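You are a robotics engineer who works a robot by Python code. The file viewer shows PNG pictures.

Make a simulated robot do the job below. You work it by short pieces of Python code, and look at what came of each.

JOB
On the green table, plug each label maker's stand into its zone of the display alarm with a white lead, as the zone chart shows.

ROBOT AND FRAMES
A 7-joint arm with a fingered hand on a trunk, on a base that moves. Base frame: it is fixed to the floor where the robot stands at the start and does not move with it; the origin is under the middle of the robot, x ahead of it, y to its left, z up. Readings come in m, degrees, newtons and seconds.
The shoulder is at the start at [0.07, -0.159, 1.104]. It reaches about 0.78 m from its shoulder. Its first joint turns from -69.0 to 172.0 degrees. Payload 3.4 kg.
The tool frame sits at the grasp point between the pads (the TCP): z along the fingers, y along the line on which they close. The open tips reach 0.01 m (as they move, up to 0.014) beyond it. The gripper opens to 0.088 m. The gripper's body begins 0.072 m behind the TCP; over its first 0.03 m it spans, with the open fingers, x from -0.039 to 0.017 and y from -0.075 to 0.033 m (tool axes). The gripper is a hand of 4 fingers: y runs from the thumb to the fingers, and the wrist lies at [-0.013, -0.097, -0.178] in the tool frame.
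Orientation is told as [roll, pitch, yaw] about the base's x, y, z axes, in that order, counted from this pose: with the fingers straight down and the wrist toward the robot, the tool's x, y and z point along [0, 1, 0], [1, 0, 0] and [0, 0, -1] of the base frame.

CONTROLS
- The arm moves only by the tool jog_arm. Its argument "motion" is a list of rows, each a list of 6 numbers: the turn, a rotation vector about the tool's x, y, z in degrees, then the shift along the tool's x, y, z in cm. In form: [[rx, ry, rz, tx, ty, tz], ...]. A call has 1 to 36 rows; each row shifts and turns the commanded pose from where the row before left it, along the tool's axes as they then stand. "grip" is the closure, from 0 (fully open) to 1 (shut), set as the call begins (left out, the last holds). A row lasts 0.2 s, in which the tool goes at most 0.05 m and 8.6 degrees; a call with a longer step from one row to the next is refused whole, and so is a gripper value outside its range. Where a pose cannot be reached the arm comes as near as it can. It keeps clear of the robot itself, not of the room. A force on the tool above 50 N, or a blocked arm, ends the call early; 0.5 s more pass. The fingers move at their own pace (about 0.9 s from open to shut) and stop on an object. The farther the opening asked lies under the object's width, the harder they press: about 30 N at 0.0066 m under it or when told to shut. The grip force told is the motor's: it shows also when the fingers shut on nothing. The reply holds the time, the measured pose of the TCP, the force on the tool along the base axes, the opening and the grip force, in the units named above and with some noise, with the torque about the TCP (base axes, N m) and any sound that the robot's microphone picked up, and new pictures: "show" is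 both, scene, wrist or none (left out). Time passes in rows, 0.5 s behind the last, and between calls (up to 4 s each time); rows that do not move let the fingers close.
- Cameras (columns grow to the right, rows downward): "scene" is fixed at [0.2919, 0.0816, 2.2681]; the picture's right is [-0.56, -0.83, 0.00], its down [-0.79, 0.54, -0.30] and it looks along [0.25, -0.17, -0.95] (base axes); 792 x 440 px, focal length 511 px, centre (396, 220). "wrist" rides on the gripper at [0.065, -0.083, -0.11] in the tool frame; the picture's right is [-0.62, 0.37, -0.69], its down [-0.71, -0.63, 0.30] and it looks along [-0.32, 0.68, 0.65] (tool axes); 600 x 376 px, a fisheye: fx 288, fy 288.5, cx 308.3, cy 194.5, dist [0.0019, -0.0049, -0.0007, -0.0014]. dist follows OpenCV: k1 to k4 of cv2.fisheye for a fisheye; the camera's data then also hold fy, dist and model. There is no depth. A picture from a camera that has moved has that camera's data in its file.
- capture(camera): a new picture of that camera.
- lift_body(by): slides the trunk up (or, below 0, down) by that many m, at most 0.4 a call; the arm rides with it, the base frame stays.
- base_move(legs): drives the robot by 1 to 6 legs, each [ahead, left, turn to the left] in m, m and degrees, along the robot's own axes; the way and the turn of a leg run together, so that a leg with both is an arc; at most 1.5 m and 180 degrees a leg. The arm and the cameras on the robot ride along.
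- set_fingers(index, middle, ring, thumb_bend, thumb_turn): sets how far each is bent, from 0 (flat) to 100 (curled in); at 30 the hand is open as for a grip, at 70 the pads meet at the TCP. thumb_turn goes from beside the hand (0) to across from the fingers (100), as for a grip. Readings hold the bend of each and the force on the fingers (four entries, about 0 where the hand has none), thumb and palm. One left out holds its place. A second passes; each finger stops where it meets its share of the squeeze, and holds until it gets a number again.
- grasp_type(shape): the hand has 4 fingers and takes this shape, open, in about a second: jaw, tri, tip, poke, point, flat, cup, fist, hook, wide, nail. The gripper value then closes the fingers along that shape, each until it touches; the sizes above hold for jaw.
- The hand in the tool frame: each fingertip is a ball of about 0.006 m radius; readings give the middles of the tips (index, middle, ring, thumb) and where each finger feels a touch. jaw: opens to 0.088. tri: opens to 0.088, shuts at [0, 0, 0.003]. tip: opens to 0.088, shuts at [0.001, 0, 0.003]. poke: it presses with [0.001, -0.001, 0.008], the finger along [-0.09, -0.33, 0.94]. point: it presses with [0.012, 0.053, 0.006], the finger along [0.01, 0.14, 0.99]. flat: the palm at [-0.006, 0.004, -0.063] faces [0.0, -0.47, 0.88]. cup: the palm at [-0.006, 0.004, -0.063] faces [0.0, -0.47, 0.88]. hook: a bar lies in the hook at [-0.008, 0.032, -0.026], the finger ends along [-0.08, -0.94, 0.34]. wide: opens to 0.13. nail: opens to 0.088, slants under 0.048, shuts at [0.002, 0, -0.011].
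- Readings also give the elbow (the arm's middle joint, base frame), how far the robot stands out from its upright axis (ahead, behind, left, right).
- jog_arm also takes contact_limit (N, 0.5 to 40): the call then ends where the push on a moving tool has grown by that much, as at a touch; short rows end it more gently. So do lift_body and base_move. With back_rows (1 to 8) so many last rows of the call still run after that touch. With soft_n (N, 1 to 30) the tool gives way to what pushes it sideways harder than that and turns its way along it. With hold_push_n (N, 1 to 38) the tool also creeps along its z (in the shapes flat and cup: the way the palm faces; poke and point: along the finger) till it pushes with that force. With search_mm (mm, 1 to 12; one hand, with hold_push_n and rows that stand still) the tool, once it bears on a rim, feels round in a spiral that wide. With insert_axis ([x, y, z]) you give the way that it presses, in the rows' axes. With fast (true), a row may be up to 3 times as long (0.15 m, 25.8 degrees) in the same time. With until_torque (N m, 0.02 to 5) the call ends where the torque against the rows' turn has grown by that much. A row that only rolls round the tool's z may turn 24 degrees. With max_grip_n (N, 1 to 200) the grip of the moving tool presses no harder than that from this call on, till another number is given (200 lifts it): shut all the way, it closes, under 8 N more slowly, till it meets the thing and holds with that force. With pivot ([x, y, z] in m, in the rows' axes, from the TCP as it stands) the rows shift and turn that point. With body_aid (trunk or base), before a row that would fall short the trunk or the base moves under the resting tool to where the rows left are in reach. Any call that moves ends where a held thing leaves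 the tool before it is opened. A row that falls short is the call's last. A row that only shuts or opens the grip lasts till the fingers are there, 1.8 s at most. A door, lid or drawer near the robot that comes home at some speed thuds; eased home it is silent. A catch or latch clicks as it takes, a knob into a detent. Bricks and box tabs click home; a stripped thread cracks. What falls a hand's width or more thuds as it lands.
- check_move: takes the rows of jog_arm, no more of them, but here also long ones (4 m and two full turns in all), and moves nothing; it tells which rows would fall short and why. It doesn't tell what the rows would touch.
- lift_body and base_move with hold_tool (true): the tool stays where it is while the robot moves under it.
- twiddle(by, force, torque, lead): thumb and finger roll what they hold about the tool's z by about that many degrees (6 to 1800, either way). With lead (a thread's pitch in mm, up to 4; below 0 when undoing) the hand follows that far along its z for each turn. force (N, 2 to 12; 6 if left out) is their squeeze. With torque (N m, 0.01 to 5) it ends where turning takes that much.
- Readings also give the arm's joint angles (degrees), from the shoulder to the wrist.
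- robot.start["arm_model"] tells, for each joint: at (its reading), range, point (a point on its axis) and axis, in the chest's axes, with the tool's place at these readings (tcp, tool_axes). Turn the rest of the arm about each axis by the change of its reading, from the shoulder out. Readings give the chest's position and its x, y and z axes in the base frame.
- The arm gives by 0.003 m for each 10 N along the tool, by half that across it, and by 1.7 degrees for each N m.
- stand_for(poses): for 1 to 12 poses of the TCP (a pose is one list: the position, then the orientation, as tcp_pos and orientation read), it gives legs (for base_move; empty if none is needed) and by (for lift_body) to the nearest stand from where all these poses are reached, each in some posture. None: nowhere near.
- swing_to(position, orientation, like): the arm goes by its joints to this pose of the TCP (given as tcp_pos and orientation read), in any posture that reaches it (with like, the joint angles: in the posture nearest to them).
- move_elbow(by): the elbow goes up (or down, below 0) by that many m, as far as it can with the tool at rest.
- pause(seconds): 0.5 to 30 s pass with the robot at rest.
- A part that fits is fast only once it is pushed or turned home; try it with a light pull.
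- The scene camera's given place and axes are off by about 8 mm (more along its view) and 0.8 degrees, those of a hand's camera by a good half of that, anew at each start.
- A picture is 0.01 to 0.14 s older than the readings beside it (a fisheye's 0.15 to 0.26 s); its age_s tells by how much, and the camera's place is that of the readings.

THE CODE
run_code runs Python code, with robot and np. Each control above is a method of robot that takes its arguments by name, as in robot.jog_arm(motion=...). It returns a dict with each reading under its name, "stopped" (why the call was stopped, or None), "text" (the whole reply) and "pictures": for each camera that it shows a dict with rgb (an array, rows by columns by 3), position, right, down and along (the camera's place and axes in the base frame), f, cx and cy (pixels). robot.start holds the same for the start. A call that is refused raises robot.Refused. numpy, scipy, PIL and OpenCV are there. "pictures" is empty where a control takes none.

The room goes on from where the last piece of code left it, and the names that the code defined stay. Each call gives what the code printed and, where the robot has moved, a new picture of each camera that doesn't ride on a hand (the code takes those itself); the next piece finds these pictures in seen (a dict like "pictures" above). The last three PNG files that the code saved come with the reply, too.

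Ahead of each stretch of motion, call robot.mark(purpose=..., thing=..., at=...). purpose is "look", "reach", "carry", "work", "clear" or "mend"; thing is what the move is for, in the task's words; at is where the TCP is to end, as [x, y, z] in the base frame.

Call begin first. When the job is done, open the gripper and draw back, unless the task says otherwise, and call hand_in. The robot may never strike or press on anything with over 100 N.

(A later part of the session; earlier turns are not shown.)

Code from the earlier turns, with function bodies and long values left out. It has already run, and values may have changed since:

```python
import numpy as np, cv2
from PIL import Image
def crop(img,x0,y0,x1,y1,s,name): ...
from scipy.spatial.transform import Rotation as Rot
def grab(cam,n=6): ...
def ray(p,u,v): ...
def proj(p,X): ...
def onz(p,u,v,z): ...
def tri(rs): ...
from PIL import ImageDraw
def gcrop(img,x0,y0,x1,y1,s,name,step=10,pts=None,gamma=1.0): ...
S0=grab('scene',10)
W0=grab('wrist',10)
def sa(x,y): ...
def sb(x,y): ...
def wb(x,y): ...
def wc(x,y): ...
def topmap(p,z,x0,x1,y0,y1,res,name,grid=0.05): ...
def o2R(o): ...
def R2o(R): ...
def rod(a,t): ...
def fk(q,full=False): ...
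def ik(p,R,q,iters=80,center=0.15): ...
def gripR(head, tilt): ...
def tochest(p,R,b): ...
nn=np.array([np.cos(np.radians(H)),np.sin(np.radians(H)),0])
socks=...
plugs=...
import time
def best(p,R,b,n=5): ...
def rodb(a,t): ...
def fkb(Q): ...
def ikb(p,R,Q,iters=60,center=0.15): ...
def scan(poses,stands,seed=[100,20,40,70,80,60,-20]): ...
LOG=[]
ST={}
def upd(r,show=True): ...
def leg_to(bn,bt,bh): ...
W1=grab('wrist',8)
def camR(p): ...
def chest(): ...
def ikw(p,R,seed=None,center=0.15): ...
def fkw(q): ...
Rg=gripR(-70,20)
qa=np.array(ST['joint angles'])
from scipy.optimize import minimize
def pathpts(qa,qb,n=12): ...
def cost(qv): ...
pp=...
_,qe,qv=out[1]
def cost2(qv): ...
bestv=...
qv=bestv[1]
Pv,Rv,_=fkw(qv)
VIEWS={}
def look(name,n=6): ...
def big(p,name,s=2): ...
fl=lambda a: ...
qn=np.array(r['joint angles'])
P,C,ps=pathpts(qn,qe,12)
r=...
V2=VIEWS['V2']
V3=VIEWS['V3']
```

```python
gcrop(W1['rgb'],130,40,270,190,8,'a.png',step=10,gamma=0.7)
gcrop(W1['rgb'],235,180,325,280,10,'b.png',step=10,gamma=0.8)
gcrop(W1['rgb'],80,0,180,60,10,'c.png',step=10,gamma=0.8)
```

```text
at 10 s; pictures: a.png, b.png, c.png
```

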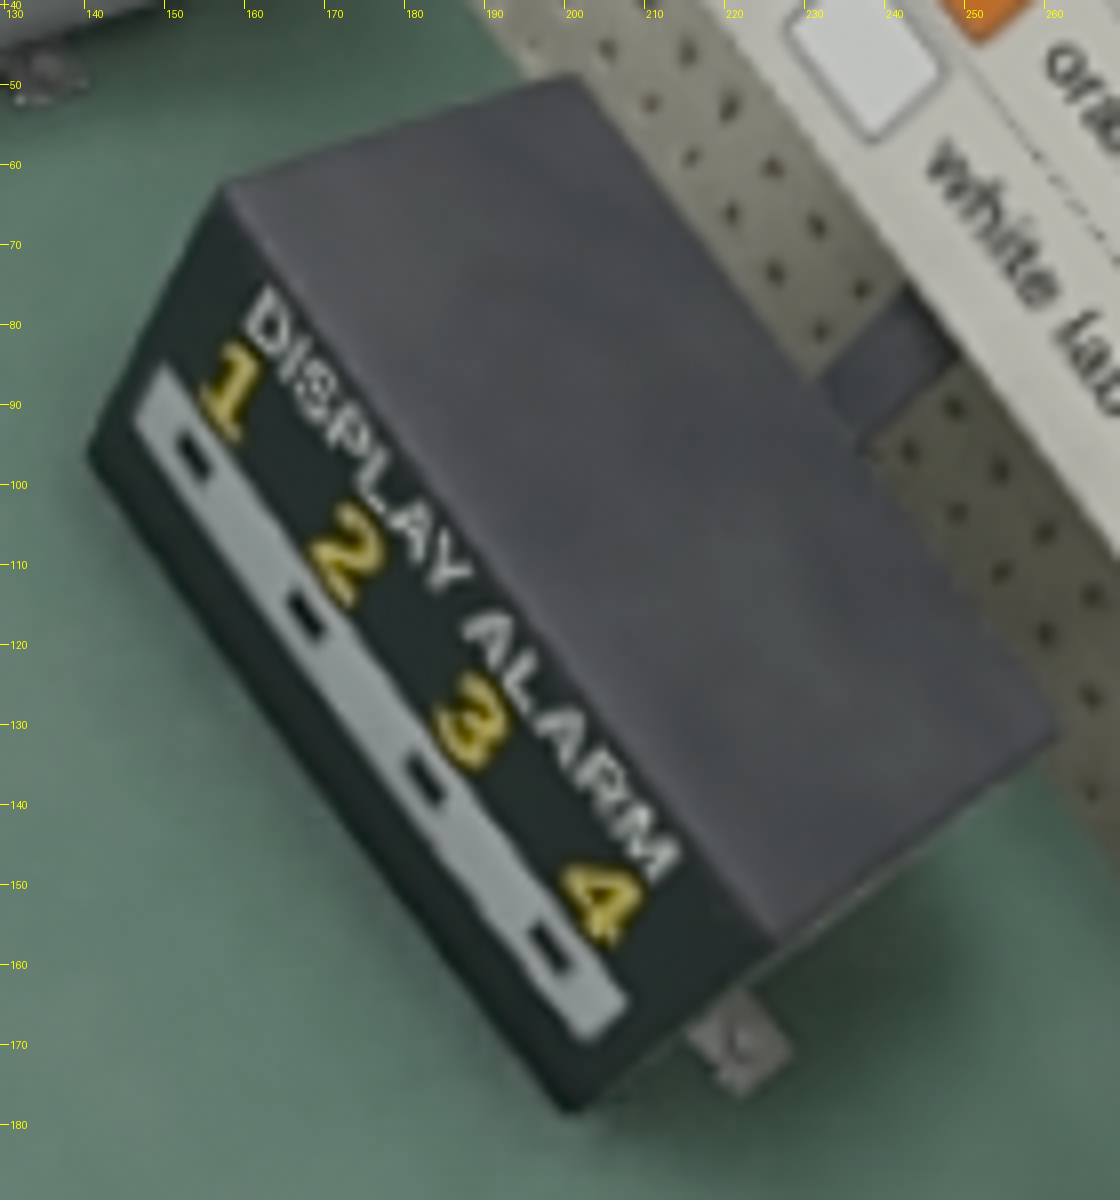

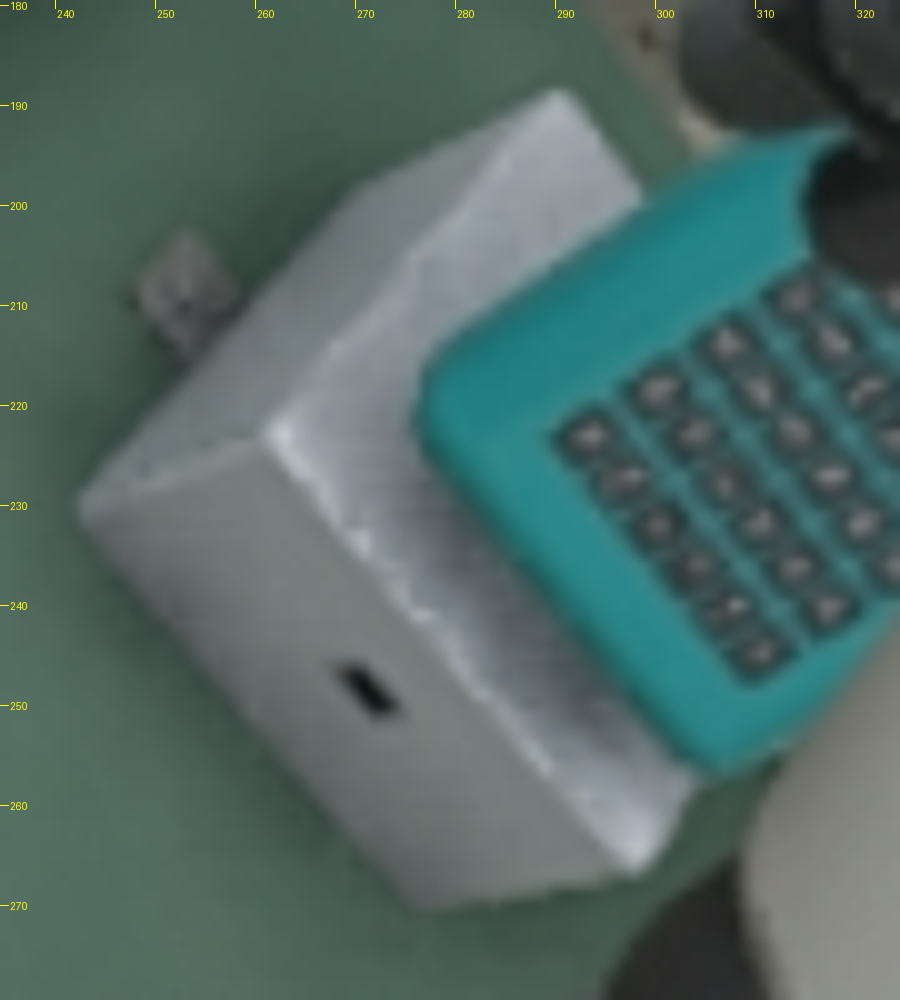

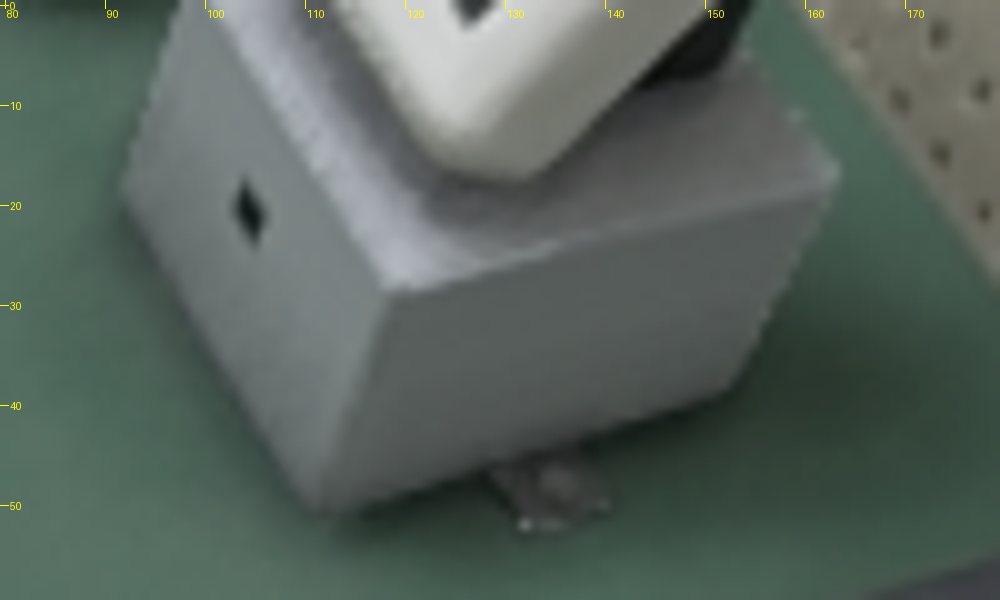

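```python
def orth(M):
    U,_,Vt=np.linalg.svd(M);return U@Vt
def mount_nom():
    ws=[v for k,v in VIEWS.items() if 'tp' in v]
    return np.mean([v['tR'].T@(v['position']-v['tp']) for v in ws],0),orth(np.mean([v['tR'].T@camR(v) for v in ws],0))
for k,v in VIEWS.items(): print(k,v['tR'].T@(v['position']-v['tp']))
MP,MR=mount_nom();print(MP,MR.T)
VIEWS['S0']=S0
PAR={};PRI={}
def addp(name,val,sig=None):
    PAR[name]=np.atleast_1d(np.array(val,float));PRI[name]=(PAR[name].copy(),np.ones(len(PAR[name]))*(1e3 if sig is None else np.array(sig,float)))
def rv(v):
    t=np.linalg.norm(v)
    return np.eye(3) if t<1e-12 else rod(v/t,t)
addp('mount',np.zeros(6),[.003]*3+[.006]*3);addp('scene',np.zeros(6),[.008]*3+[.012]*3)
addp('zt',0.872);addp('plug',[0.022,0.012,0.012,0.011,0.007,0.005],[.003]*6)
addp('stand',[0.11,0.065,0.09,0.038],[.02]*4);addp('alarm',[0.21,0.097,0.11,0.038,0.047],[.02]*5)
addp('al',[0.905,-0.192,np.radians(18)])
for k in('teal','white','orange'): addp(k,socks[k][:2]+[np.radians(18)],[.05,.05,.1])
for k,(p,h) in plugs.items(): addp(k,p[:2]+[np.radians(h)],[.05,.05,.5])
def toolpose(vn,P=None):
    v=VIEWS[vn];P=PAR if P is None else P
    if 'tp0' not in v:
        Rc_=orth(camR(v))@MR.T;v['tR0']=orth(Rc_+v['tR']);v['tp0']=(v['position']-Rc_@MP+v['tp'])/2
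    d=P.get('v_'+vn,np.zeros(6));return v['tp0']+d[:3],rv(d[3:])@v['tR0']
def cam(vn,P=None):
    v=VIEWS[vn];P=PAR if P is None else P;o={k:v[k] for k in('f','cx','cy','fy','dist','model','rgb') if k in v}
    if vn[0]=='S':
        d=P['scene'];pos=v['position']+d[:3];R=rv(d[3:])@orth(camR(v))
    else:
        p,Rt=toolpose(vn,P);d=P['mount'];pos=p+Rt@(MP+d[:3]);R=Rt@rv(d[3:])@MR
    o.update(position=pos,right=R[:,0],down=R[:,1],along=R[:,2]);return o
def Rz(h): return np.array([[np.cos(h),-np.sin(h),0],[np.sin(h),np.cos(h),0],[0,0,1]])
def objpose(name,P,vn=None):
    a=P[name]
    if name.startswith('h_'):   # plug in hand, tool frame
        p,Rt=toolpose(vn,P);return p+Rt@a[:3],Rt@rv(a[3:])@HR[name]
    if name[0] in 'ABC': return np.array([a[0],a[1],P['zt'][0]+P['plug'][2]/2]),Rz(a[2])
    return np.array([a[0],a[1],P['zt'][0]]),Rz(a[2])
HR={}
def local(name,key,P):
    if name[0] in 'ABCh':
        L,W,Hh,nl,nw,nh=P['plug']
        if isinstance(key,str): return np.array([(1 if key[0]=='F' else -1)*L/2,(1 if key[1]=='L' else -1)*W/2,(1 if key[2]=='T' else -1)*Hh/2])
        if key[0]=='b': return np.array(key[1:])*[L/2,W/2,Hh/2]
        if key[0]=='n': return np.array([L/2+key[1]*nl,key[2]*nw/2,key[3]*nh/2])
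    d=P['alarm' if name=='al' else 'stand']
    if key=='s': return np.array([0,0,d[3]])
    if key[0]=='z': return np.array([0,(2.5-int(key[1]))*d[4],d[3]])
    if key[0]=='b': return np.array([key[1]*d[2],key[2]*d[0]/2,key[3]*d[1]])
    return np.array([0 if key[0]=='F' else d[2],(1 if key[1]=='L' else -1)*d[0]/2,d[1] if key[2]=='T' else 0])
def wpt(name,key,P=None,vn=None):
    P=PAR if P is None else P;p,R=objpose(name,P,vn);return p+R@local(name,key,P)
OBS=[]
def ob(vn,name,d,x0=0,y0=0,s=None,sig=0.6):
    if vn[0]!='S' and 'v_'+vn not in PAR: addp('v_'+vn,np.zeros(6),[.0004]*3+[.001]*3)
    for key,(X,Y) in d.items():
        uv=np.array([X,Y],float) if s is None else np.array([x0+X/s-.5,y0+Y/s-.5])
        OBS.append(dict(v=vn,o=name,k=key,uv=uv,sig=sig))
EXTRA=[]
def solve(free=None,verbose=True,obs=None):
    obs=OBS if obs is None else obs
    names=list(PAR) if free is None else free
    grp={}
    for o in obs: grp.setdefault((o['v'],o['o']),[]).append(o)
    def dep(vn,on): return {'mount','scene','v_'+vn,on,'zt','plug' if on[0] in 'ABCh' else 'alarm' if on=='al' else 'stand','pp'}
    def gres(P,vn,on,os_):
        cm=cam(vn,P);p,R=objpose(on,P,vn)
        uv=np.atleast_2d(proj(cm,p+np.array([local(on,o['k'],P) for o in os_])@R.T))
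        if 'pp' in P and vn[0]!='S': uv=uv+P['pp']
        out=[]
        for o,u in zip(os_,uv):
            e=(u-o['uv'])/o['sig'];out+= [e@o['n']] if 'n' in o else list(e)
        return np.array(out)
    idx={};n=0
    for k in names: idx[k]=n;n+=len(PAR[k])
    for it in range(6):
        A=np.zeros((n,n));b=np.zeros(n);tot={}
        for k in names:
            i=idx[k];m,s=PRI[k];sl=slice(i,i+len(m));A[sl,sl]+=np.diag(1/s**2);b[sl]-=(PAR[k]-m)/s**2
        jobs=[(g,(lambda P,g=g,os_=os_:gres(P,g[0],g[1],os_)),dep(*g)) for g,os_ in grp.items()]+[(e[0],e[1],set(e[2])) for e in EXTRA]
        for g,f,dp in jobs:
            ks=[k for k in dp if k in idx]
            if not ks: continue
            r0=f(PAR);J=[];ii=[];tot[g]=r0
            for k in ks:
                for j in range(len(PAR[k])):
                    P=dict(PAR);P[k]=PAR[k].copy();P[k][j]+=1e-6;J.append((f(P)-r0)/1e-6);ii.append(idx[k]+j)
            J=np.array(J).T;w=1/np.sqrt(1+(r0/2)**2) if it>1 else np.ones(len(r0))
            A[np.ix_(ii,ii)]+=J.T@(J*w[:,None]);b[ii]-=J.T@(w*r0)
        dx=np.linalg.solve(A,b)
        for k in names: PAR[k]=PAR[k]+dx[idx[k]:idx[k]+len(PAR[k])]
    global COV,IDX;COV=np.linalg.inv(A);IDX=idx
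    if verbose:
        print(' '.join('%s:%.1f'%('/'.join(g) if isinstance(g,tuple) else g,np.sqrt(np.mean(r**2))) for g,r in tot.items()))
def show(*ks):
    for k in ks:
        i=IDX.get(k);print(k,PAR[k],'+-',None if i is None else np.sqrt(np.diag(COV)[i:i+len(PAR[k])]), ('deg %.1f'%np.degrees(PAR[k][2]) if len(PAR[k])==3 else ''))
ob('V3','C2',dict(FLT=(508,315),FRT=(578,165),RRT=(875,320),RLT=(800,472),FLB=(490,372),RLB=(780,518)),155,240,13)
ob('V3','C1',dict(FRT=(355,640),RRT=(662,828),RLT=(572,990),FLT=(270,795),FLB=(262,828),RLB=(555,1015)),155,240,13)
ob('V2','C1',dict(RRT=(735,472),RLT=(922,562),FLT=(825,948),FRT=(640,865),RRB=(705,475),FRB=(607,850)),0,255,13)
ob('V2','C2',dict(RRT=(132,212),RLT=(322,297),FLT=(245,725)),0,255,13)
ob('V2','B2',dict(FLT=(185,135),FRT=(260,187),RRT=(212,330),RLT=(138,283),RLB=(92,300)),145,150,8)
ob('V2','B1',dict(FLT=(372,290),FRT=(437,340),RRT=(392,478),RLT=(326,425),RLB=(275,440)),145,150,8)
ob('V2','A2',dict(FLT=(390,850),FRT=(450,915),RRT=(360,1048),RLT=(298,975),RLB=(245,980)),145,150,8)
ob('V2','A1',dict(FLT=(550,1052),FRT=(608,1115),RRT=(535,1242),RLT=(472,1175),RLB=(420,1178)),145,150,8)
ob('W1','al',dict(z1=(196,457),z2=(306,615),z3=(426,780),z4=(549,950)),130,40,8,0.3)
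ob('W1','al',dict(FLT=(220,184),FLB=(85,457),FRB=(567,1118),FRT=(780,945),BRT=(1060,735),BLT=(572,70)),130,40,8,0.7)
ob('W1','teal',dict(s=(368,691)),235,180,10,0.3)
ob('W1','teal',dict(FLT=(268,435),FLB=(75,508),FRB=(418,912),FRT=(640,882),BLT=(560,85)),235,180,10,0.8)
ob('W1','white',dict(s=(250,211)),80,0,10,0.3)
ob('W1','white',dict(FLB=(120,190),FRB=(312,522),FRT=(392,295),BRT=(843,178),BRB=(730,390)),80,0,10,0.8)
ob('W0','teal',dict(s=(814,509)),190,0,6,0.3);ob('W0','teal',dict(FLB=(665,471),FRB=(838,626),FLT=(770,396),FRT=(946,555),BLT=(802,278)),190,0,6,0.8)
ob('W0','al',dict(z4=(450,187),z3=(361,115),z2=(271,45)),190,0,6,0.3);ob('W0','al',dict(FRT=(607,140),FRB=(447,292)),190,0,6,0.8)
ob('S0','teal',dict(s=(1119,448),FLB=(1047,572),FLT=(1047,497),FRT=(1185,340),BLT=(864,378)),230,0,6,0.7)
ob('S0','al',dict(z4=(850,766),z3=(789,832),z2=(725,904),z1=(660,978),FRT=(879,648),FRB=(889,748),FLT=(600,967),FLB=(626,1057),BLT=(411,836),BRT=(696,519)),230,0,6,0.7)
ob('S0','white',dict(s=(1040,567),FLB=(955,722),FRB=(1163,482),FLT=(912,668),FRT=(1127,415),BLT=(660,472)),160,150,8,0.7)
ob('S0','orange',dict(s=(657,1007),FLB=(575,1162),FRB=(803,905),FLT=(517,1117),FRT=(748,848)),160,150,8,0.7)
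T=('b',0,0,1)
for k,uv in dict(C1=(622,591),C2=(703,631),A1=(245,553),A2=(288,624),B1=(232,798),B2=(297,848)).items(): ob('S0',k,{T:uv},280,190,6,0.7)
ob('W0','C1',{T:(286,99)},10,0,6,0.7);ob('W0','C2',{T:(213,184)},10,0,6,0.7)
t0=time.time();solve();print(time.time()-t0)
show('mount','scene','zt','plug','stand','alarm','al','teal','white','orange',*plugs)
```

```text
W0 [ 0.0653 -0.0842 -0.1121]
W1 [ 0.0649 -0.0834 -0.1108]
V2 [ 0.0666 -0.083  -0.1094]
V3 [ 0.0652 -0.0833 -0.1111]
[ 0.0655 -0.0835 -0.1109] [[-0.6203  0.368  -0.6926]
 [-0.714  -0.6305  0.3045]
 [-0.3246  0.6834  0.6539]]
V3/C2:0.5 V3/C1:0.4 V2/C1:0.5 V2/C2:0.6 V2/B2:0.6 V2/B1:0.5 V2/A2:0.5 V2/A1:0.4 W1/al:0.6 W1/teal:0.5 W1/white:0.5 W0/teal:0.4 W0/al:0.3 S0/teal:0.4 S0/al:0.6 S0/white:0.4 S0/orange:0.7 S0/C1:0.3 S0/C2:0.2 S0/A1:0.3 S0/A2:0.0 S0/B1:0.6 S0/B2:0.1 W0/C1:0.9 W0/C2:0.3
1.0273797512054443
mount [-0.0031 -0.0041 -0.0028 -0.0021 -0.002   0.0087] +- [0.0009 0.0008 0.0019 0.0022 0.0024 0.0025] 
scene [ 0.0024  0.0048  0.0014  0.0123 -0.0125 -0.0083] +- [0.0062 0.0059 0.0047 0.004  0.0045 0.0033] 
zt [0.8495] +- [0.0025] 
plug [0.0254 0.0138 0.0121 0.011  0.007  0.005 ] +- [0.0002 0.0002 0.0005 0.003  0.003  0.003 ] 
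stand [0.1171 0.0687 0.118  0.0401] +- [0.0009 0.0011 0.0012 0.0009] 
alarm [0.2148 0.1055 0.1144 0.0396 0.05  ] +- [0.0011 0.0012 0.0014 0.0009 0.0003] 
al [ 0.9394 -0.1842  0.3076] +- [0.0012 0.0013 0.0045] deg 17.6
teal [ 1.0305 -0.4693  0.3132] +- [0.0017 0.0018 0.009 ] deg 17.9
white [0.8474 0.1013 0.3053] +- [0.0015 0.0013 0.0096] deg 17.5
orange [0.7866 0.2918 0.307 ] +- [0.0021 0.0016 0.0181] deg 17.6
A1 [0.6535 0.1248 1.5456] +- [0.0014 0.0009 0.0248] deg 88.6
A2 [0.6138 0.1254 1.5674] +- [0.0012 0.0008 0.0233] deg 89.8
B1 [0.5604 0.19   1.9444] +- [0.0012 0.0012 0.0257] deg 111.4
B2 [0.5255 0.1763 2.0329] +- [0.0011 0.0011 0.0245] deg 116.5
C1 [ 0.5379 -0.0093 -1.1627] +- [0.0007 0.0004 0.0114] deg -66.6
C2 [ 0.5011 -0.0299 -1.0706] +- [0.0007 0.0005 0.0143] deg -61.3
at 10 s; pictures: none, as the robot has not moved
```

```python
CMD={}
def meas(): return np.array(ST['tcp_pos']),o2R(ST['orientation'])
def sync(): CMD['p'],CMD['R']=meas()
def rows_from(poses,start=None):
    p,R=(CMD['p'],CMD['R']) if start is None else start;rows=[]
    for P,Rn in poses:
        rows.append(fl(np.r_[Rot.from_matrix(R.T@Rn).as_rotvec(degrees=True),100*R.T@(P-p)]));p,R=P,Rn
    return rows
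from scipy.interpolate import PchipInterpolator,CubicSpline
def plan(wps,v=0.035,w=7.0,start=None,ease=True):
    # smooth path through waypoints; v m/row, w deg/row
    p,R=(CMD['p'],CMD['R']) if start is None else start
    Ps=[p]+[np.array(a,float) for a,b in wps];Rs=[R]+[b for a,b in wps]
    ang=[np.linalg.norm(Rot.from_matrix(Rs[i].T@Rs[i+1]).as_rotvec(degrees=True)) for i in range(len(wps))]
    s=np.r_[0,np.cumsum([max(np.linalg.norm(Ps[i+1]-Ps[i])/v,ang[i]/w,1e-3) for i in range(len(wps))])]
    f=PchipInterpolator(s,np.array(Ps))
    from scipy.spatial.transform import Slerp
    sl=Slerp(s,Rot.from_matrix(Rs))
    n=max(1,int(np.ceil(s[-1])))
    while True:
        sp=np.ones(n+(2 if ease and n>2 else 0))
        if ease and n>2: sp[0]=sp[-1]=0.35;sp[1]=min(sp[1],0.75);sp[-2]=min(sp[-2],0.75)
        u=np.minimum(np.cumsum(sp)/sp.sum()*s[-1],s[-1]);poses=[(f(x),sl(x).as_matrix()) for x in u]
        rw=np.array(rows_from(poses,(p,R)))
        if np.linalg.norm(rw[:,3:],axis=1).max()<4.9 and np.linalg.norm(rw[:,:3],axis=1).max()<8.5: return poses
        n+=1
def run(poses,extra=0,**kw):
    rows=rows_from(poses)+[[0.]*6]*extra;r=None
    while rows:
        r=upd(robot.jog_arm(motion=rows[:36],**kw));rows=rows[36:]
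        if r['stopped']: break
    if r['stopped'] or 'hold_push_n' in kw or 'soft_n' in kw: sync()
    elif poses:
        CMD['p'],CMD['R']=poses[-1];p,R=meas()
        print('   err mm',(1000*(p-CMD['p'])).round(1),'deg',Rot.from_matrix(R@CMD['R'].T).as_rotvec(degrees=True).round(2))
    return r
def chk(poses):
    t=robot.check_move(motion=rows_from(poses)[:36])['text'];print(len(poses),t);return t
G=lambda w:1-w/0.088
CMD['p'],CMD['R']=pp.copy(),Rg.copy()
TILT=20
c1,_=objpose('C1',PAR);Rg=gripR(np.degrees(PAR['C1'][2]),TILT)
tgt=c1+np.array([0,0,0.05])-0.012*Rg[:,0]*[1,1,0]
ps_=plan([(tgt,Rg)],v=0.025);chk(ps_)
robot.mark(purpose='reach',thing='first plug of the top white lead',at=fl(c1))
r=upd(robot.grasp_type(shape='tip'));print(r['fingertips'],r['bend'])
r=run(ps_,grip=G(0.025));print(r['fingertips'],r['bend'],r['chest position'])
big(look('V4'),'a.png')
```

```text
7 every row is in reach
fingertips at the last pose, as now bent (base frame): [[0.491, -0.023, 0.905], [0.485, -0.012, 0.9], [0.479, 0.001, 0.898], [0.579, 0.021, 0.905]]
t 11.3 stop None p [0.5004, 0.0112, 1.0035] o [20.1, 0.2, -160.0] F [0.5, -0.3, -0.1] T [0.01, -0.01, 0.04] w 0.0857 gf 0.1 q [116.0, 3.7, 59.9, 96.8, 150.3, 86.6, 80.5]
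[[-0.0007, 0.0486, 0.0013], [-0.0072, -0.0031, -0.0345], [-0.0211, -0.0066, -0.0432], [0.0, -0.0493, 0.0013]] [31.0, 90.0, 92.0, 33.0, 97.0]
t 14.0 stop None p [0.5351, 0.0011, 0.907] o [19.9, 0.1, -156.7] F [0.5, -0.3, 0.2] T [0.03, -0.01, 0.02] w 0.0229 gf 0.1 q [102.5, 3.1, 53.9, 89.8, 138.0, 83.6, 73.6]
    ["joints allow a turn about the tool's z of: [100.0, -260.0]"]
   err mm [1.6 0.1 1.4] deg [ 0.13 -0.05 -0.08]
[[0.0005, 0.0195, 0.0029], [-0.0074, -0.003, -0.0397], [-0.0208, -0.0059, -0.0463], [-0.0004, -0.0187, 0.0026]] [58.0, 93.0, 95.0, 60.0, 100.0] [0.2408, -0.1443, 1.1836]
at 14 s; pictures: scene, a.png
```

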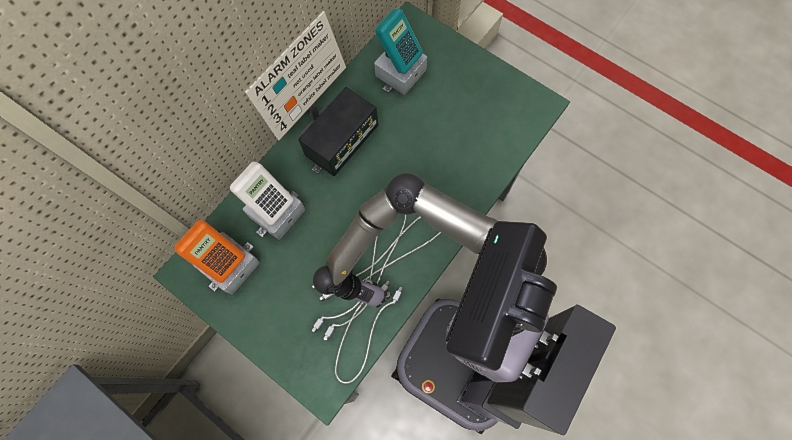

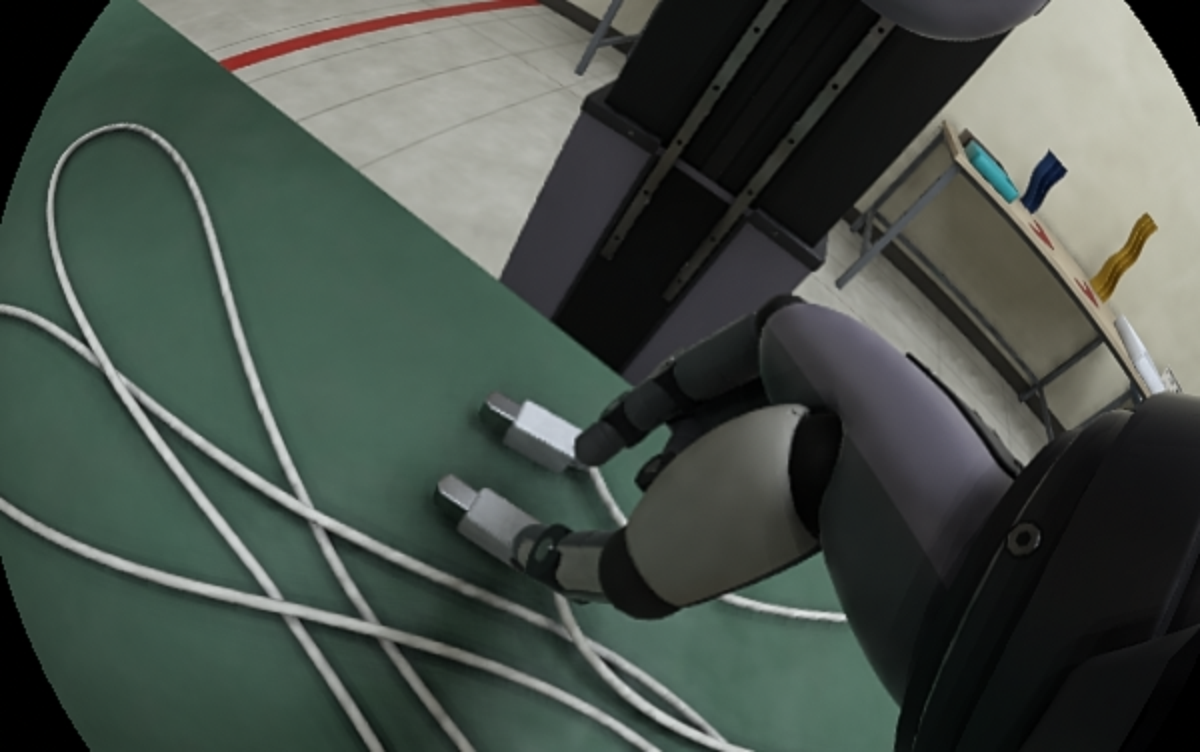

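```python
def boxedges(kind):
    E=[]
    xs=(-1,1) if kind=='b' else (0,1)
    for a in(-1,1):
        for b in(-1,1): E.append(((kind,xs[0],a,b),(kind,xs[1],a,b)))
        for x in xs: E+=[((kind,x,-1,a),(kind,x,1,a)),((kind,x,a,-1),(kind,x,a,1))]
    return E
def overlay(vn,objs,x0,y0,x1,y1,s,name,gamma=0.8,draw=True,tips=False):
    x0=max(int(x0),0);y0=max(int(y0),0);x1=min(int(x1),VIEWS[vn]['rgb'].shape[1]);y1=min(int(y1),VIEWS[vn]['rgb'].shape[0])
    gcrop(VIEWS[vn]['rgb'],x0,y0,x1,y1,s,name,step=10,gamma=gamma);print(name,'crop',x0,y0,s)
    if not draw: return
    im=Image.open(name);d=ImageDraw.Draw(im);cm=cam(vn);f=lambda X:tuple((proj(cm,X)+PAR.get('pp',0)-[x0,y0]+.5)*s)
    for o in objs:
        if o[0] in 'ABCh':
            for a,b in boxedges('b')+boxedges('n'): d.line([f(wpt(o,a,vn=vn)),f(wpt(o,b,vn=vn))],fill=(255,0,0))
        else:
            for k in(['z1','z2','z3','z4'] if o=='al' else ['s']):
                p,R=objpose(o,PAR);cc=wpt(o,k);q=[f(cc+R@[0,a*.0055,b*.004]) for a,b in((1,1),(1,-1),(-1,-1),(-1,1),(1,1))];d.line(q,fill=(255,0,0))
            for k in('FLT','FRT','FLB','FRB','BLT','BRT'):
                X,Y=f(wpt(o,k));d.ellipse([X-2,Y-2,X+2,Y+2],fill=(255,0,0))
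    if tips:
        p,R=toolpose(vn)
        for i in(0,3):
            Pt=p+R@VIEWS[vn]['tips'][i];X,Y=f(Pt);rr=0.006/np.linalg.norm(Pt-cm['position'])*288*s;d.ellipse([X-rr,Y-rr,X+rr,Y+rr],outline=(0,255,255))
    im.save(name)
overlay('V4',['C1','C2'],205,185,315,300,11,'a.png',draw=False)
overlay('V4',['C1','C2'],205,185,315,300,11,'b.png',tips=True)
```

```text
a.png crop 205 185 11
b.png crop 205 185 11
at 14 s; pictures: a.png, b.png
```

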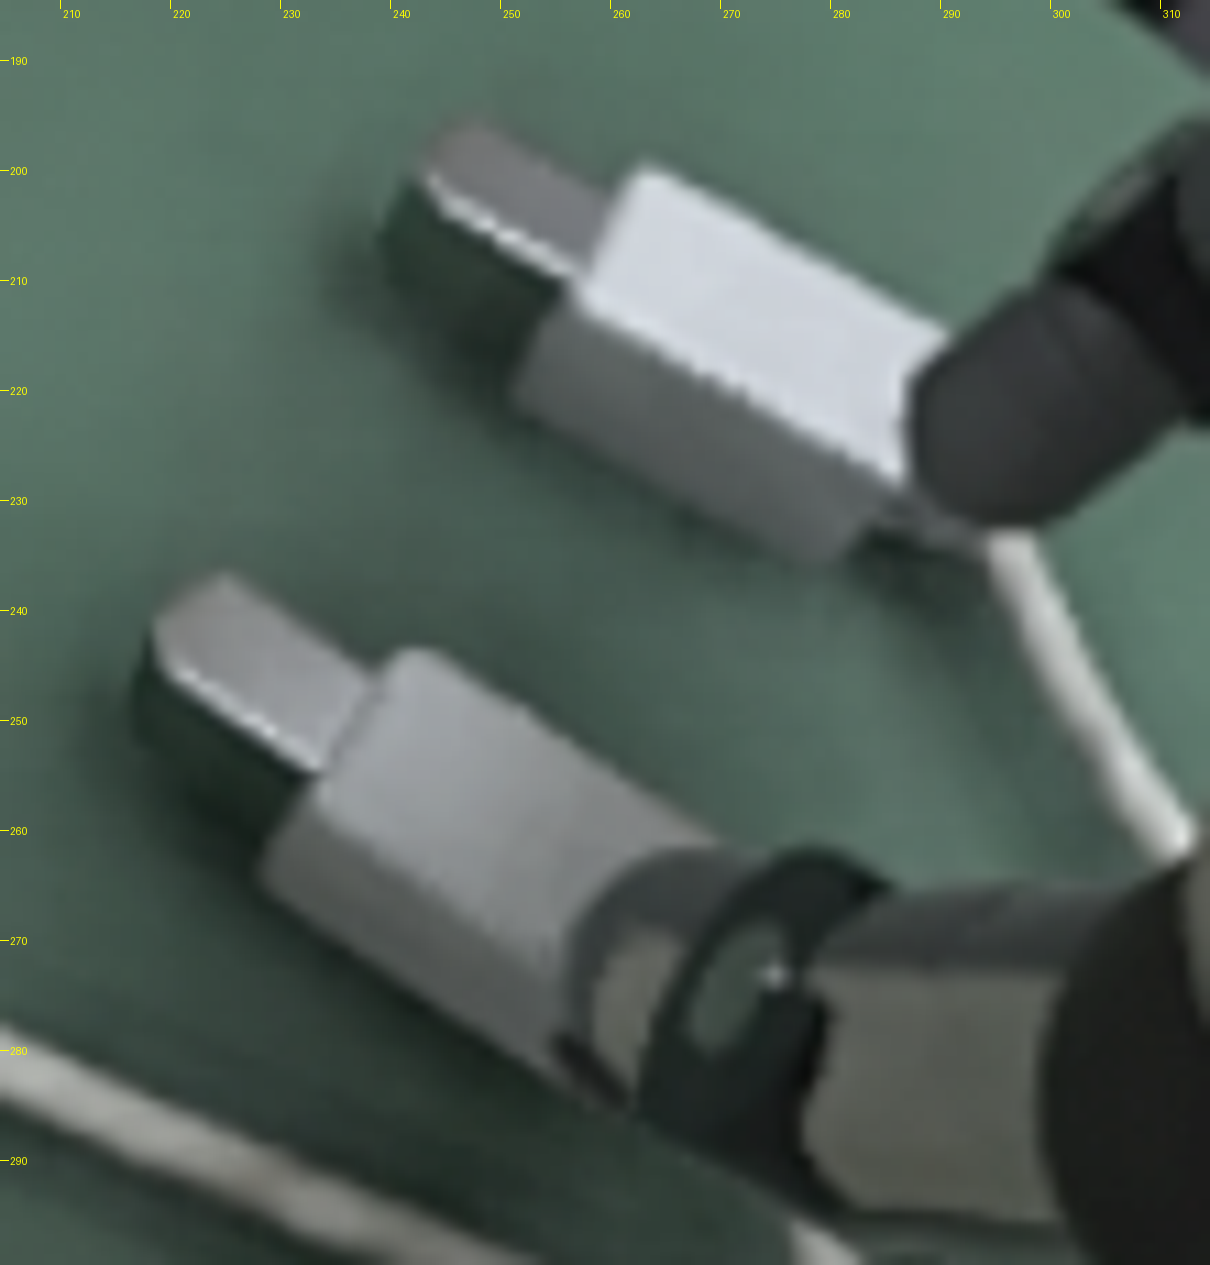

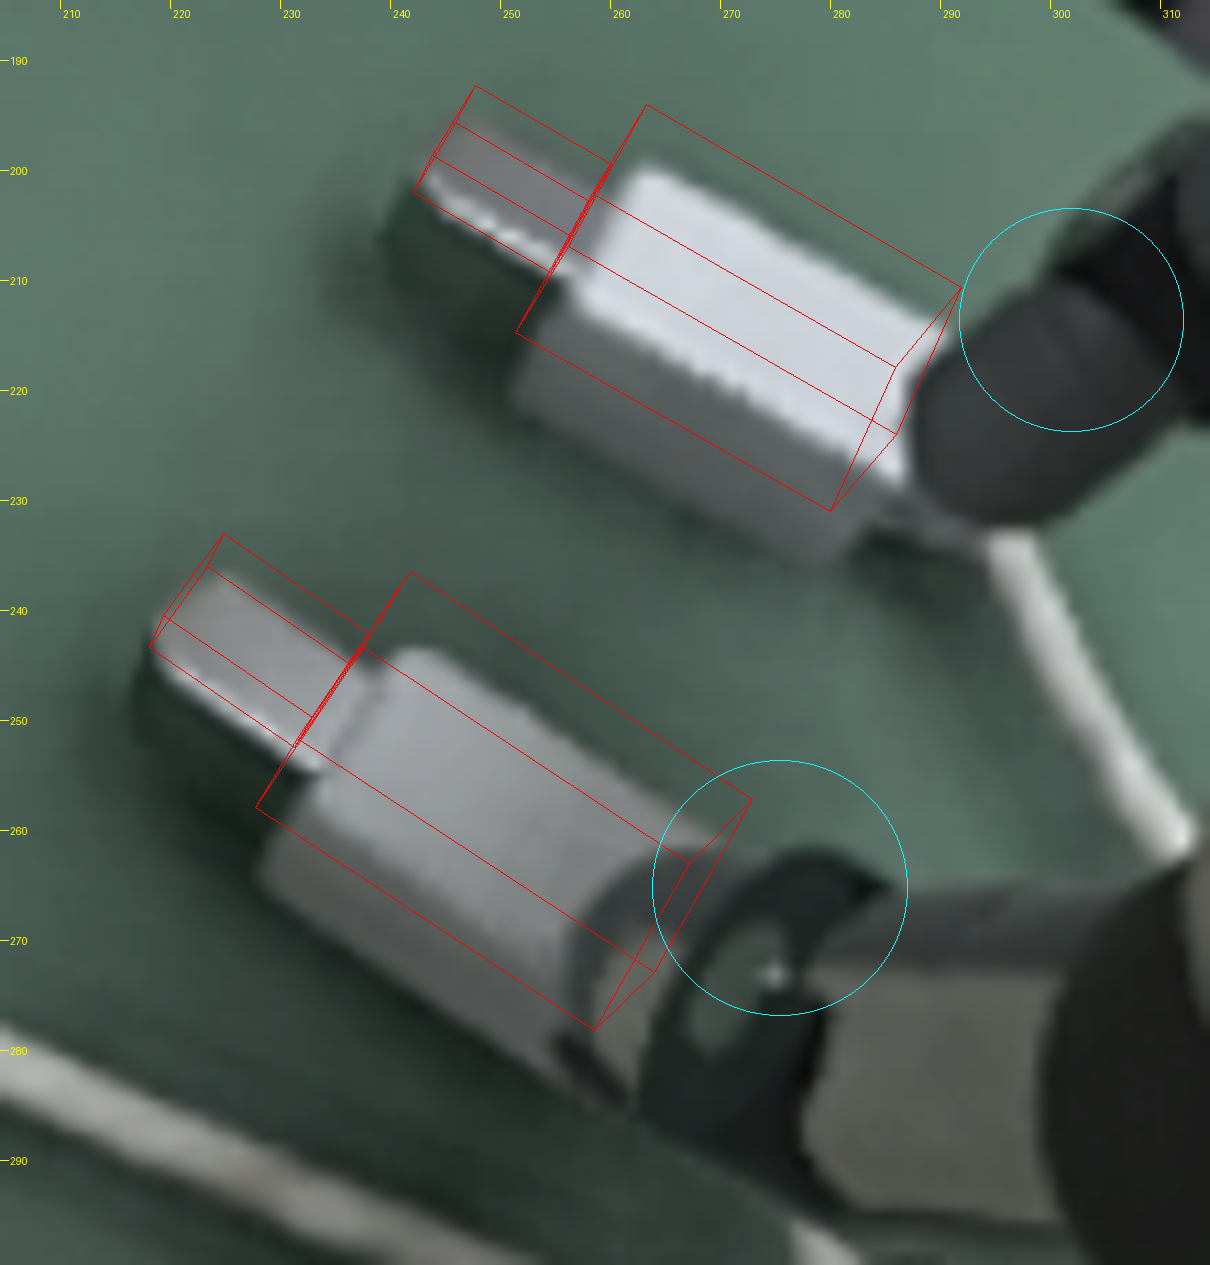

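```python
a=grab('wrist',6);print(a['position'],VIEWS['V4']['position'],a['age_s'])
g=lambda p:cv2.cvtColor(p['rgb'],cv2.COLOR_RGB2GRAY).astype(np.float32)
print(cv2.phaseCorrelate(g(a)[150:330,60:250],g(VIEWS['V4'])[150:330,60:250]),np.abs(g(a)-g(VIEWS['V4'])).mean())
r=robot.capture(camera='wrist');print(r)  if False else print(r['text'],r['taken'])
overlay('W0',[],290,160,370,240,12,'a.png',tips=True,gamma=0.6)
overlay('W0',[],215,290,290,360,12,'b.png',tips=True,gamma=0.6)
```

```text
[0.6195 0.0117 1.0321] [0.6195 0.0117 1.0321] 0.255
((-0.015494077620701319, -0.009550470714543735), 0.9994206667498305) 1.4329078
taken 
a.png crop 290 160 12
Traceback (most recent call last):
  File "code20", line 6, in <module>
    overlay('W0',[],290,160,370,240,12,'a.png',tips=True,gamma=0.6)
    ~~~~~~~^^^^^^^^^^^^^^^^^^^^^^^^^^^^^^^^^^^^^^^^^^^^^^^^^^^^^^^^
  File "code19", line 25, in overlay
    Pt=p+R@VIEWS[vn]['tips'][i];X,Y=f(Pt);rr=0.006/np.linalg.norm(Pt-cm['position'])*288*s;d.ellipse([X-rr,Y-rr,X+rr,Y+rr],outline=(0,255,255))
           ~~~~~~~~~^^^^^^^^
KeyError: 'tips'
at 14 s; pictures: a.png
```

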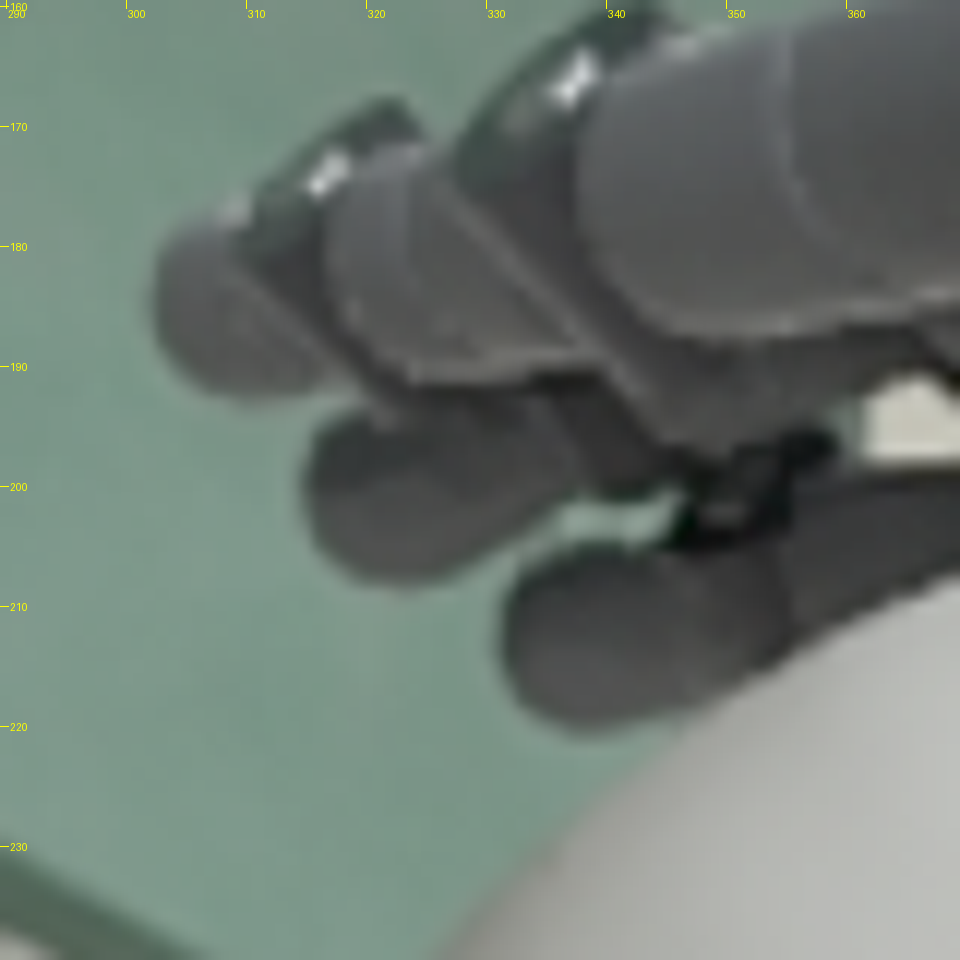

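```python
W0['tips']=np.array(LOG[0]['fingertips']);W1['tips']=W0['tips']
def tipuv(X,P,nominal=False):
    d=np.zeros(6) if nominal else P['mount'];R=rv(d[3:])@MR
    return proj(dict(position=MP+d[:3],right=R[:,0],down=R[:,1],along=R[:,2],**{k:W0[k] for k in('f','fy','cx','cy','dist','model')}),X)+P.get('pp',0)
TIPS=[(W0['tips'][0],(310.3,184.8)),(W0['tips'][1],(323,200)),(W0['tips'][2],(339.2,212.6)),(VIEWS['V4']['tips'][0],(296.2,223)),(VIEWS['V4']['tips'][3],(265.7,271.5))]
for X,uv in TIPS: print(uv,tipuv(X,PAR,True),tipuv(X,PAR))
ob('V4','C2',dict(FRT=(640,155),FLT=(572,298),FLB=(505,400),RLB=(825,580),RLT=(905,485)),205,185,11)
ob('V4','C1',dict(FRT=(410,632),FLT=(312,795),FLB=(255,880)),205,185,11)
solve();show('mount','zt','plug','C1','C2')
for X,uv in TIPS: print(uv,tipuv(X,PAR))
for k in PAR:
    if k.startswith('v_'): print(k,PAR[k]*1000)
```

```text
(310.3, 184.8) [321.021  184.9744] [315.5599 177.4086]
(323, 200) [334.4391 199.4844] [328.9385 191.7651]
(339.2, 212.6) [349.018  212.8611] [343.4437 204.9688]
(296.2, 223) [307.2932 222.4639] [301.9127 213.5809]
(265.7, 271.5) [280.5798 276.0858] [275.4364 265.2184]
V3/C2:0.6 V3/C1:0.5 V2/C1:0.4 V2/C2:0.4 V2/B2:0.8 V2/B1:0.7 V2/A2:0.5 V2/A1:0.6 W1/al:0.6 W1/teal:0.5 W1/white:0.5 W0/teal:0.4 W0/al:0.4 S0/teal:0.4 S0/al:0.6 S0/white:0.5 S0/orange:0.7 S0/C1:0.1 S0/C2:0.3 S0/A1:0.6 S0/A2:0.3 S0/B1:0.8 S0/B2:0.2 W0/C1:0.8 W0/C2:0.6 V4/C2:1.0 V4/C1:1.0
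mount [-0.0013 -0.0029 -0.0036  0.0014 -0.0064  0.0086] +- [0.0008 0.0008 0.0019 0.002  0.0021 0.0024] 
zt [0.8458] +- [0.0023] 
plug [0.0257 0.0138 0.0135 0.011  0.007  0.005 ] +- [0.0002 0.0002 0.0005 0.003  0.003  0.003 ] 
C1 [ 0.5376 -0.0088 -1.1568] +- [0.0007 0.0004 0.0106] deg -66.3
C2 [ 0.5004 -0.0296 -1.0604] +- [0.0007 0.0004 0.0114] deg -60.8
(310.3, 184.8) [315.7096 179.9365]
(323, 200) [328.9982 194.2253]
(339.2, 212.6) [343.4079 207.4043]
(296.2, 223) [301.9481 216.3499]
(265.7, 271.5) [275.4228 268.202 ]
v_V3 [ 0.3721  1.0639 -0.2936  1.089  -0.3331  0.3907]
v_V2 [-0.0327 -0.1098 -0.1206 -0.2704  0.0769 -0.0557]
v_W1 [-0.0206  0.1901  0.0883  0.9389 -0.0594  0.0994]
v_W0 [ 0.0151 -0.1874 -0.0414 -0.4522 -0.1841 -0.4585]
v_V4 [-0.3565 -0.9864  0.3591 -0.4337  0.226  -0.0917]
at 14 s; pictures: none, as the robot has not moved
```

```python
for l in LOG:
    P,R=fk(np.array(l['joint angles']));Rc_=np.array(l['chest axes']).T;Pw=l['chest position']+Rc_@P
    print(l['clock'],(1000*(np.array(l['tcp_pos'])-Pw)).round(1),Rot.from_matrix(o2R(l['orientation'])@(Rc_@R).T).as_rotvec(degrees=True).round(2),l['chest position'],l['chest axes'][2])
for k,v in VIEWS.items():
    if 'tp' in v: print(k,1000*(v['tR'].T@(v['position']-v['tp'])-MP),Rot.from_matrix(v['tR'].T@camR(v)@MR.T).as_rotvec(degrees=True))
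import copy
PAR0=copy.deepcopy(PAR)
addp('tipoff',[0.003],[.003])
fdir=[np.array([0,-0.1,1.])]*3+[np.array([0,-0.5,0.85])]
def tipres(P): return np.concatenate([(tipuv(X+P['tipoff'][0]*d/np.linalg.norm(d),P)-uv)/0.7 for (X,uv),d in zip(TIPS[:4],fdir)])
EXTRA[:]=[('tips',tipres,['mount','tipoff','pp'])]
solve();show('mount','zt','plug','C1','C2','tipoff','stand','al','teal');print(tipres(PAR))
for k in PAR:
    if k.startswith('v_'): print(k,PAR[k]*1000)
```

```text
0.0 [ 0.3 -1.9 -0.6] [ 0.13 -0.03 -0.02] [0.0002, -0.0016, 1.1033] [0.0001, -0.0015, 1.0]
1.5 [ 0.3 -3.  -1.5] [ 0.08  0.05 -0.02] [0.0007, -0.0006, 1.1843] [0.0, -0.0015, 1.0]
3.9 [ 0.3 -1.9 -0.8] [0.02 0.06 0.01] [0.2417, -0.1467, 1.1843] [0.0016, -0.0016, 1.0]
6.9 [ 1.3 -0.6 -0.5] [ 0.09  0.12 -0.01] [0.24, -0.1463, 1.1855] [0.0008, -0.0007, 1.0]
10.4 [ 0.9 -2.5  1.1] [ 0.06 -0.06  0.  ] [0.2407, -0.1443, 1.1833] [0.0008, -0.0001, 1.0]
11.3 [ 0.8 -2.4  1.1] [ 0.03  0.02 -0.04] [0.2407, -0.1443, 1.1833] [0.0008, -0.0001, 1.0]
14.0 [ 0.9 -2.5  1.4] [-0.05  0.01  0.1 ] [0.2408, -0.1443, 1.1836] [0.0009, -0.0001, 1.0]
W0 [-0.1972 -0.7281 -1.2271] [ 0.0046 -0.0376 -0.0184]
W1 [-0.6075  0.0237  0.0176] [-0.0753  0.073   0.0744]
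V2 [1.1389 0.4985 1.4338] [ 0.1407  0.0242 -0.0713]
V3 [-0.3343  0.2059 -0.2243] [-0.07   -0.0596  0.0153]
V4 [-0.7236  1.544   1.4128] [-0.0234 -0.222  -0.0028]
V3/C2:0.6 V3/C1:0.5 V2/C1:0.4 V2/C2:0.4 V2/B2:0.8 V2/B1:0.7 V2/A2:0.5 V2/A1:0.6 W1/al:0.7 W1/teal:0.5 W1/white:0.5 W0/teal:0.5 W0/al:0.4 S0/teal:0.4 S0/al:0.6 S0/white:0.5 S0/orange:0.7 S0/C1:0.2 S0/C2:0.4 S0/A1:0.7 S0/A2:0.3 S0/B1:0.7 S0/B2:0.1 W0/C1:0.8 W0/C2:0.8 V4/C2:0.9 V4/C1:0.9 tips:0.9
mount [-0.0002 -0.002  -0.0062  0.0019 -0.008   0.0056] +- [0.0006 0.0006 0.0011 0.002  0.0019 0.0018] 
zt [0.8486] +- [0.0016] 
plug [0.0257 0.0138 0.0135 0.011  0.007  0.005 ] +- [0.0002 0.0002 0.0005 0.003  0.003  0.003 ] 
C1 [ 0.5366 -0.009  -1.1538] +- [0.0004 0.0003 0.0104] deg -66.1
C2 [ 0.4995 -0.03   -1.0573] +- [0.0004 0.0004 0.0113] deg -60.6
tipoff [0.0028] +- [0.0011] 
stand [0.1178 0.0691 0.1182 0.0403] +- [0.0009 0.0011 0.0012 0.0009] 
al [ 0.9404 -0.1816  0.3141] +- [0.0011 0.0009 0.004 ] deg 18.0
teal [ 1.0341 -0.4679  0.3204] +- [0.0016 0.0012 0.0087] deg 18.4
[ 0.2125  0.7167  0.9365 -1.0545 -1.8337 -0.5646 -0.3406 -0.4673]
v_V3 [ 0.355   1.0643 -0.2915  1.0699 -0.3156  0.382 ]
v_V2 [ 0.1177 -0.3267 -0.1054 -0.4909 -0.0838  0.0947]
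v_W1 [-0.0868  0.3141  0.0701  1.2441  0.1161  0.3595]
v_W0 [ 0.0285 -0.3341 -0.0227 -0.696  -0.3535 -0.9521]
v_V4 [-0.4345 -0.747   0.3392 -0.3437  0.2381 -0.1188]
at 14 s; pictures: none, as the robot has not moved
```

```python
MP=np.mean([VIEWS[k]['tR'].T@(VIEWS[k]['position']-VIEWS[k]['tp']) for k in('W1','V3')],0);MR=orth(np.mean([VIEWS[k]['tR'].T@camR(VIEWS[k]) for k in('W0','W1','V3')],0));print(MP)
def toolpose(vn,P=None):
    v=VIEWS[vn];P=PAR if P is None else P
    if 'tp1' not in v:
        v['tR1']=orth(camR(v))@MR.T;v['tp1']=v['position']-v['tR1']@MP
    d=P.get('v_'+vn,np.zeros(6));return v['tp1']+d[:3],rv(d[3:])@v['tR1']
solve();show('mount','zt','plug','C1','C2','tipoff','stand','alarm','al','teal');print(tipres(PAR))
for k in PAR:
    if k.startswith('v_'): print(k,PAR[k]*1000)
print(VIEWS['V4']['tp1'],CMD['p'],Rot.from_matrix(VIEWS['V4']['tR1']@CMD['R'].T).as_rotvec(degrees=True))
overlay('V4',['C1','C2'],205,185,315,300,11,'b.png',tips=True)
```

```text
[ 0.065  -0.0834 -0.111 ]
V3/C2:0.6 V3/C1:0.5 V2/C1:0.5 V2/C2:0.4 V2/B2:0.8 V2/B1:0.7 V2/A2:0.5 V2/A1:0.6 W1/al:0.7 W1/teal:0.5 W1/white:0.5 W0/teal:0.5 W0/al:0.4 S0/teal:0.4 S0/al:0.6 S0/white:0.5 S0/orange:0.7 S0/C1:0.3 S0/C2:0.4 S0/A1:0.5 S0/A2:0.2 S0/B1:0.6 S0/B2:0.0 W0/C1:0.9 W0/C2:0.8 V4/C2:0.9 V4/C1:0.9 tips:0.9
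mount [ 0.0003 -0.002  -0.0059  0.0026 -0.0092  0.005 ] +- [0.0006 0.0006 0.0011 0.002  0.0019 0.0018] 
zt [0.848] +- [0.0016] 
plug [0.0257 0.0138 0.0135 0.011  0.007  0.005 ] +- [0.0002 0.0002 0.0005 0.003  0.003  0.003 ] 
C1 [ 0.5361 -0.0091 -1.154 ] +- [0.0004 0.0003 0.0105] deg -66.1
C2 [ 0.499  -0.0301 -1.0561] +- [0.0004 0.0004 0.0113] deg -60.5
tipoff [0.0026] +- [0.0011] 
stand [0.1179 0.0691 0.1183 0.0404] +- [0.0009 0.0011 0.0012 0.0009] 
alarm [0.2156 0.1062 0.1146 0.0395 0.0502] +- [0.0011 0.0012 0.0013 0.0009 0.0003] 
al [ 0.9406 -0.1814  0.3147] +- [0.0011 0.0009 0.004 ] deg 18.0
teal [ 1.0345 -0.4679  0.3211] +- [0.0016 0.0012 0.0087] deg 18.4
[ 0.1515  0.5842  0.877  -1.1355 -1.886  -0.5977 -0.43   -0.6266]
v_V3 [ 0.2605  1.029  -0.2881  1.042  -0.2373  0.3569]
v_V2 [ 0.1602 -0.3575 -0.0383 -0.4783 -0.1288  0.1019]
v_W1 [-0.1509  0.3521  0.0557  1.2584  0.2508  0.6232]
v_W0 [ 0.0567 -0.3995 -0.0221 -0.7496 -0.3968 -1.2446]
v_V4 [-0.3448 -0.6522  0.2821 -0.3138  0.2103 -0.1147]
[0.5337 0.0007 0.9056] [0.5335 0.001  0.9056] [ 0.333   0.0205 -0.0481]
b.png crop 205 185 11
at 14 s; pictures: b.png
```

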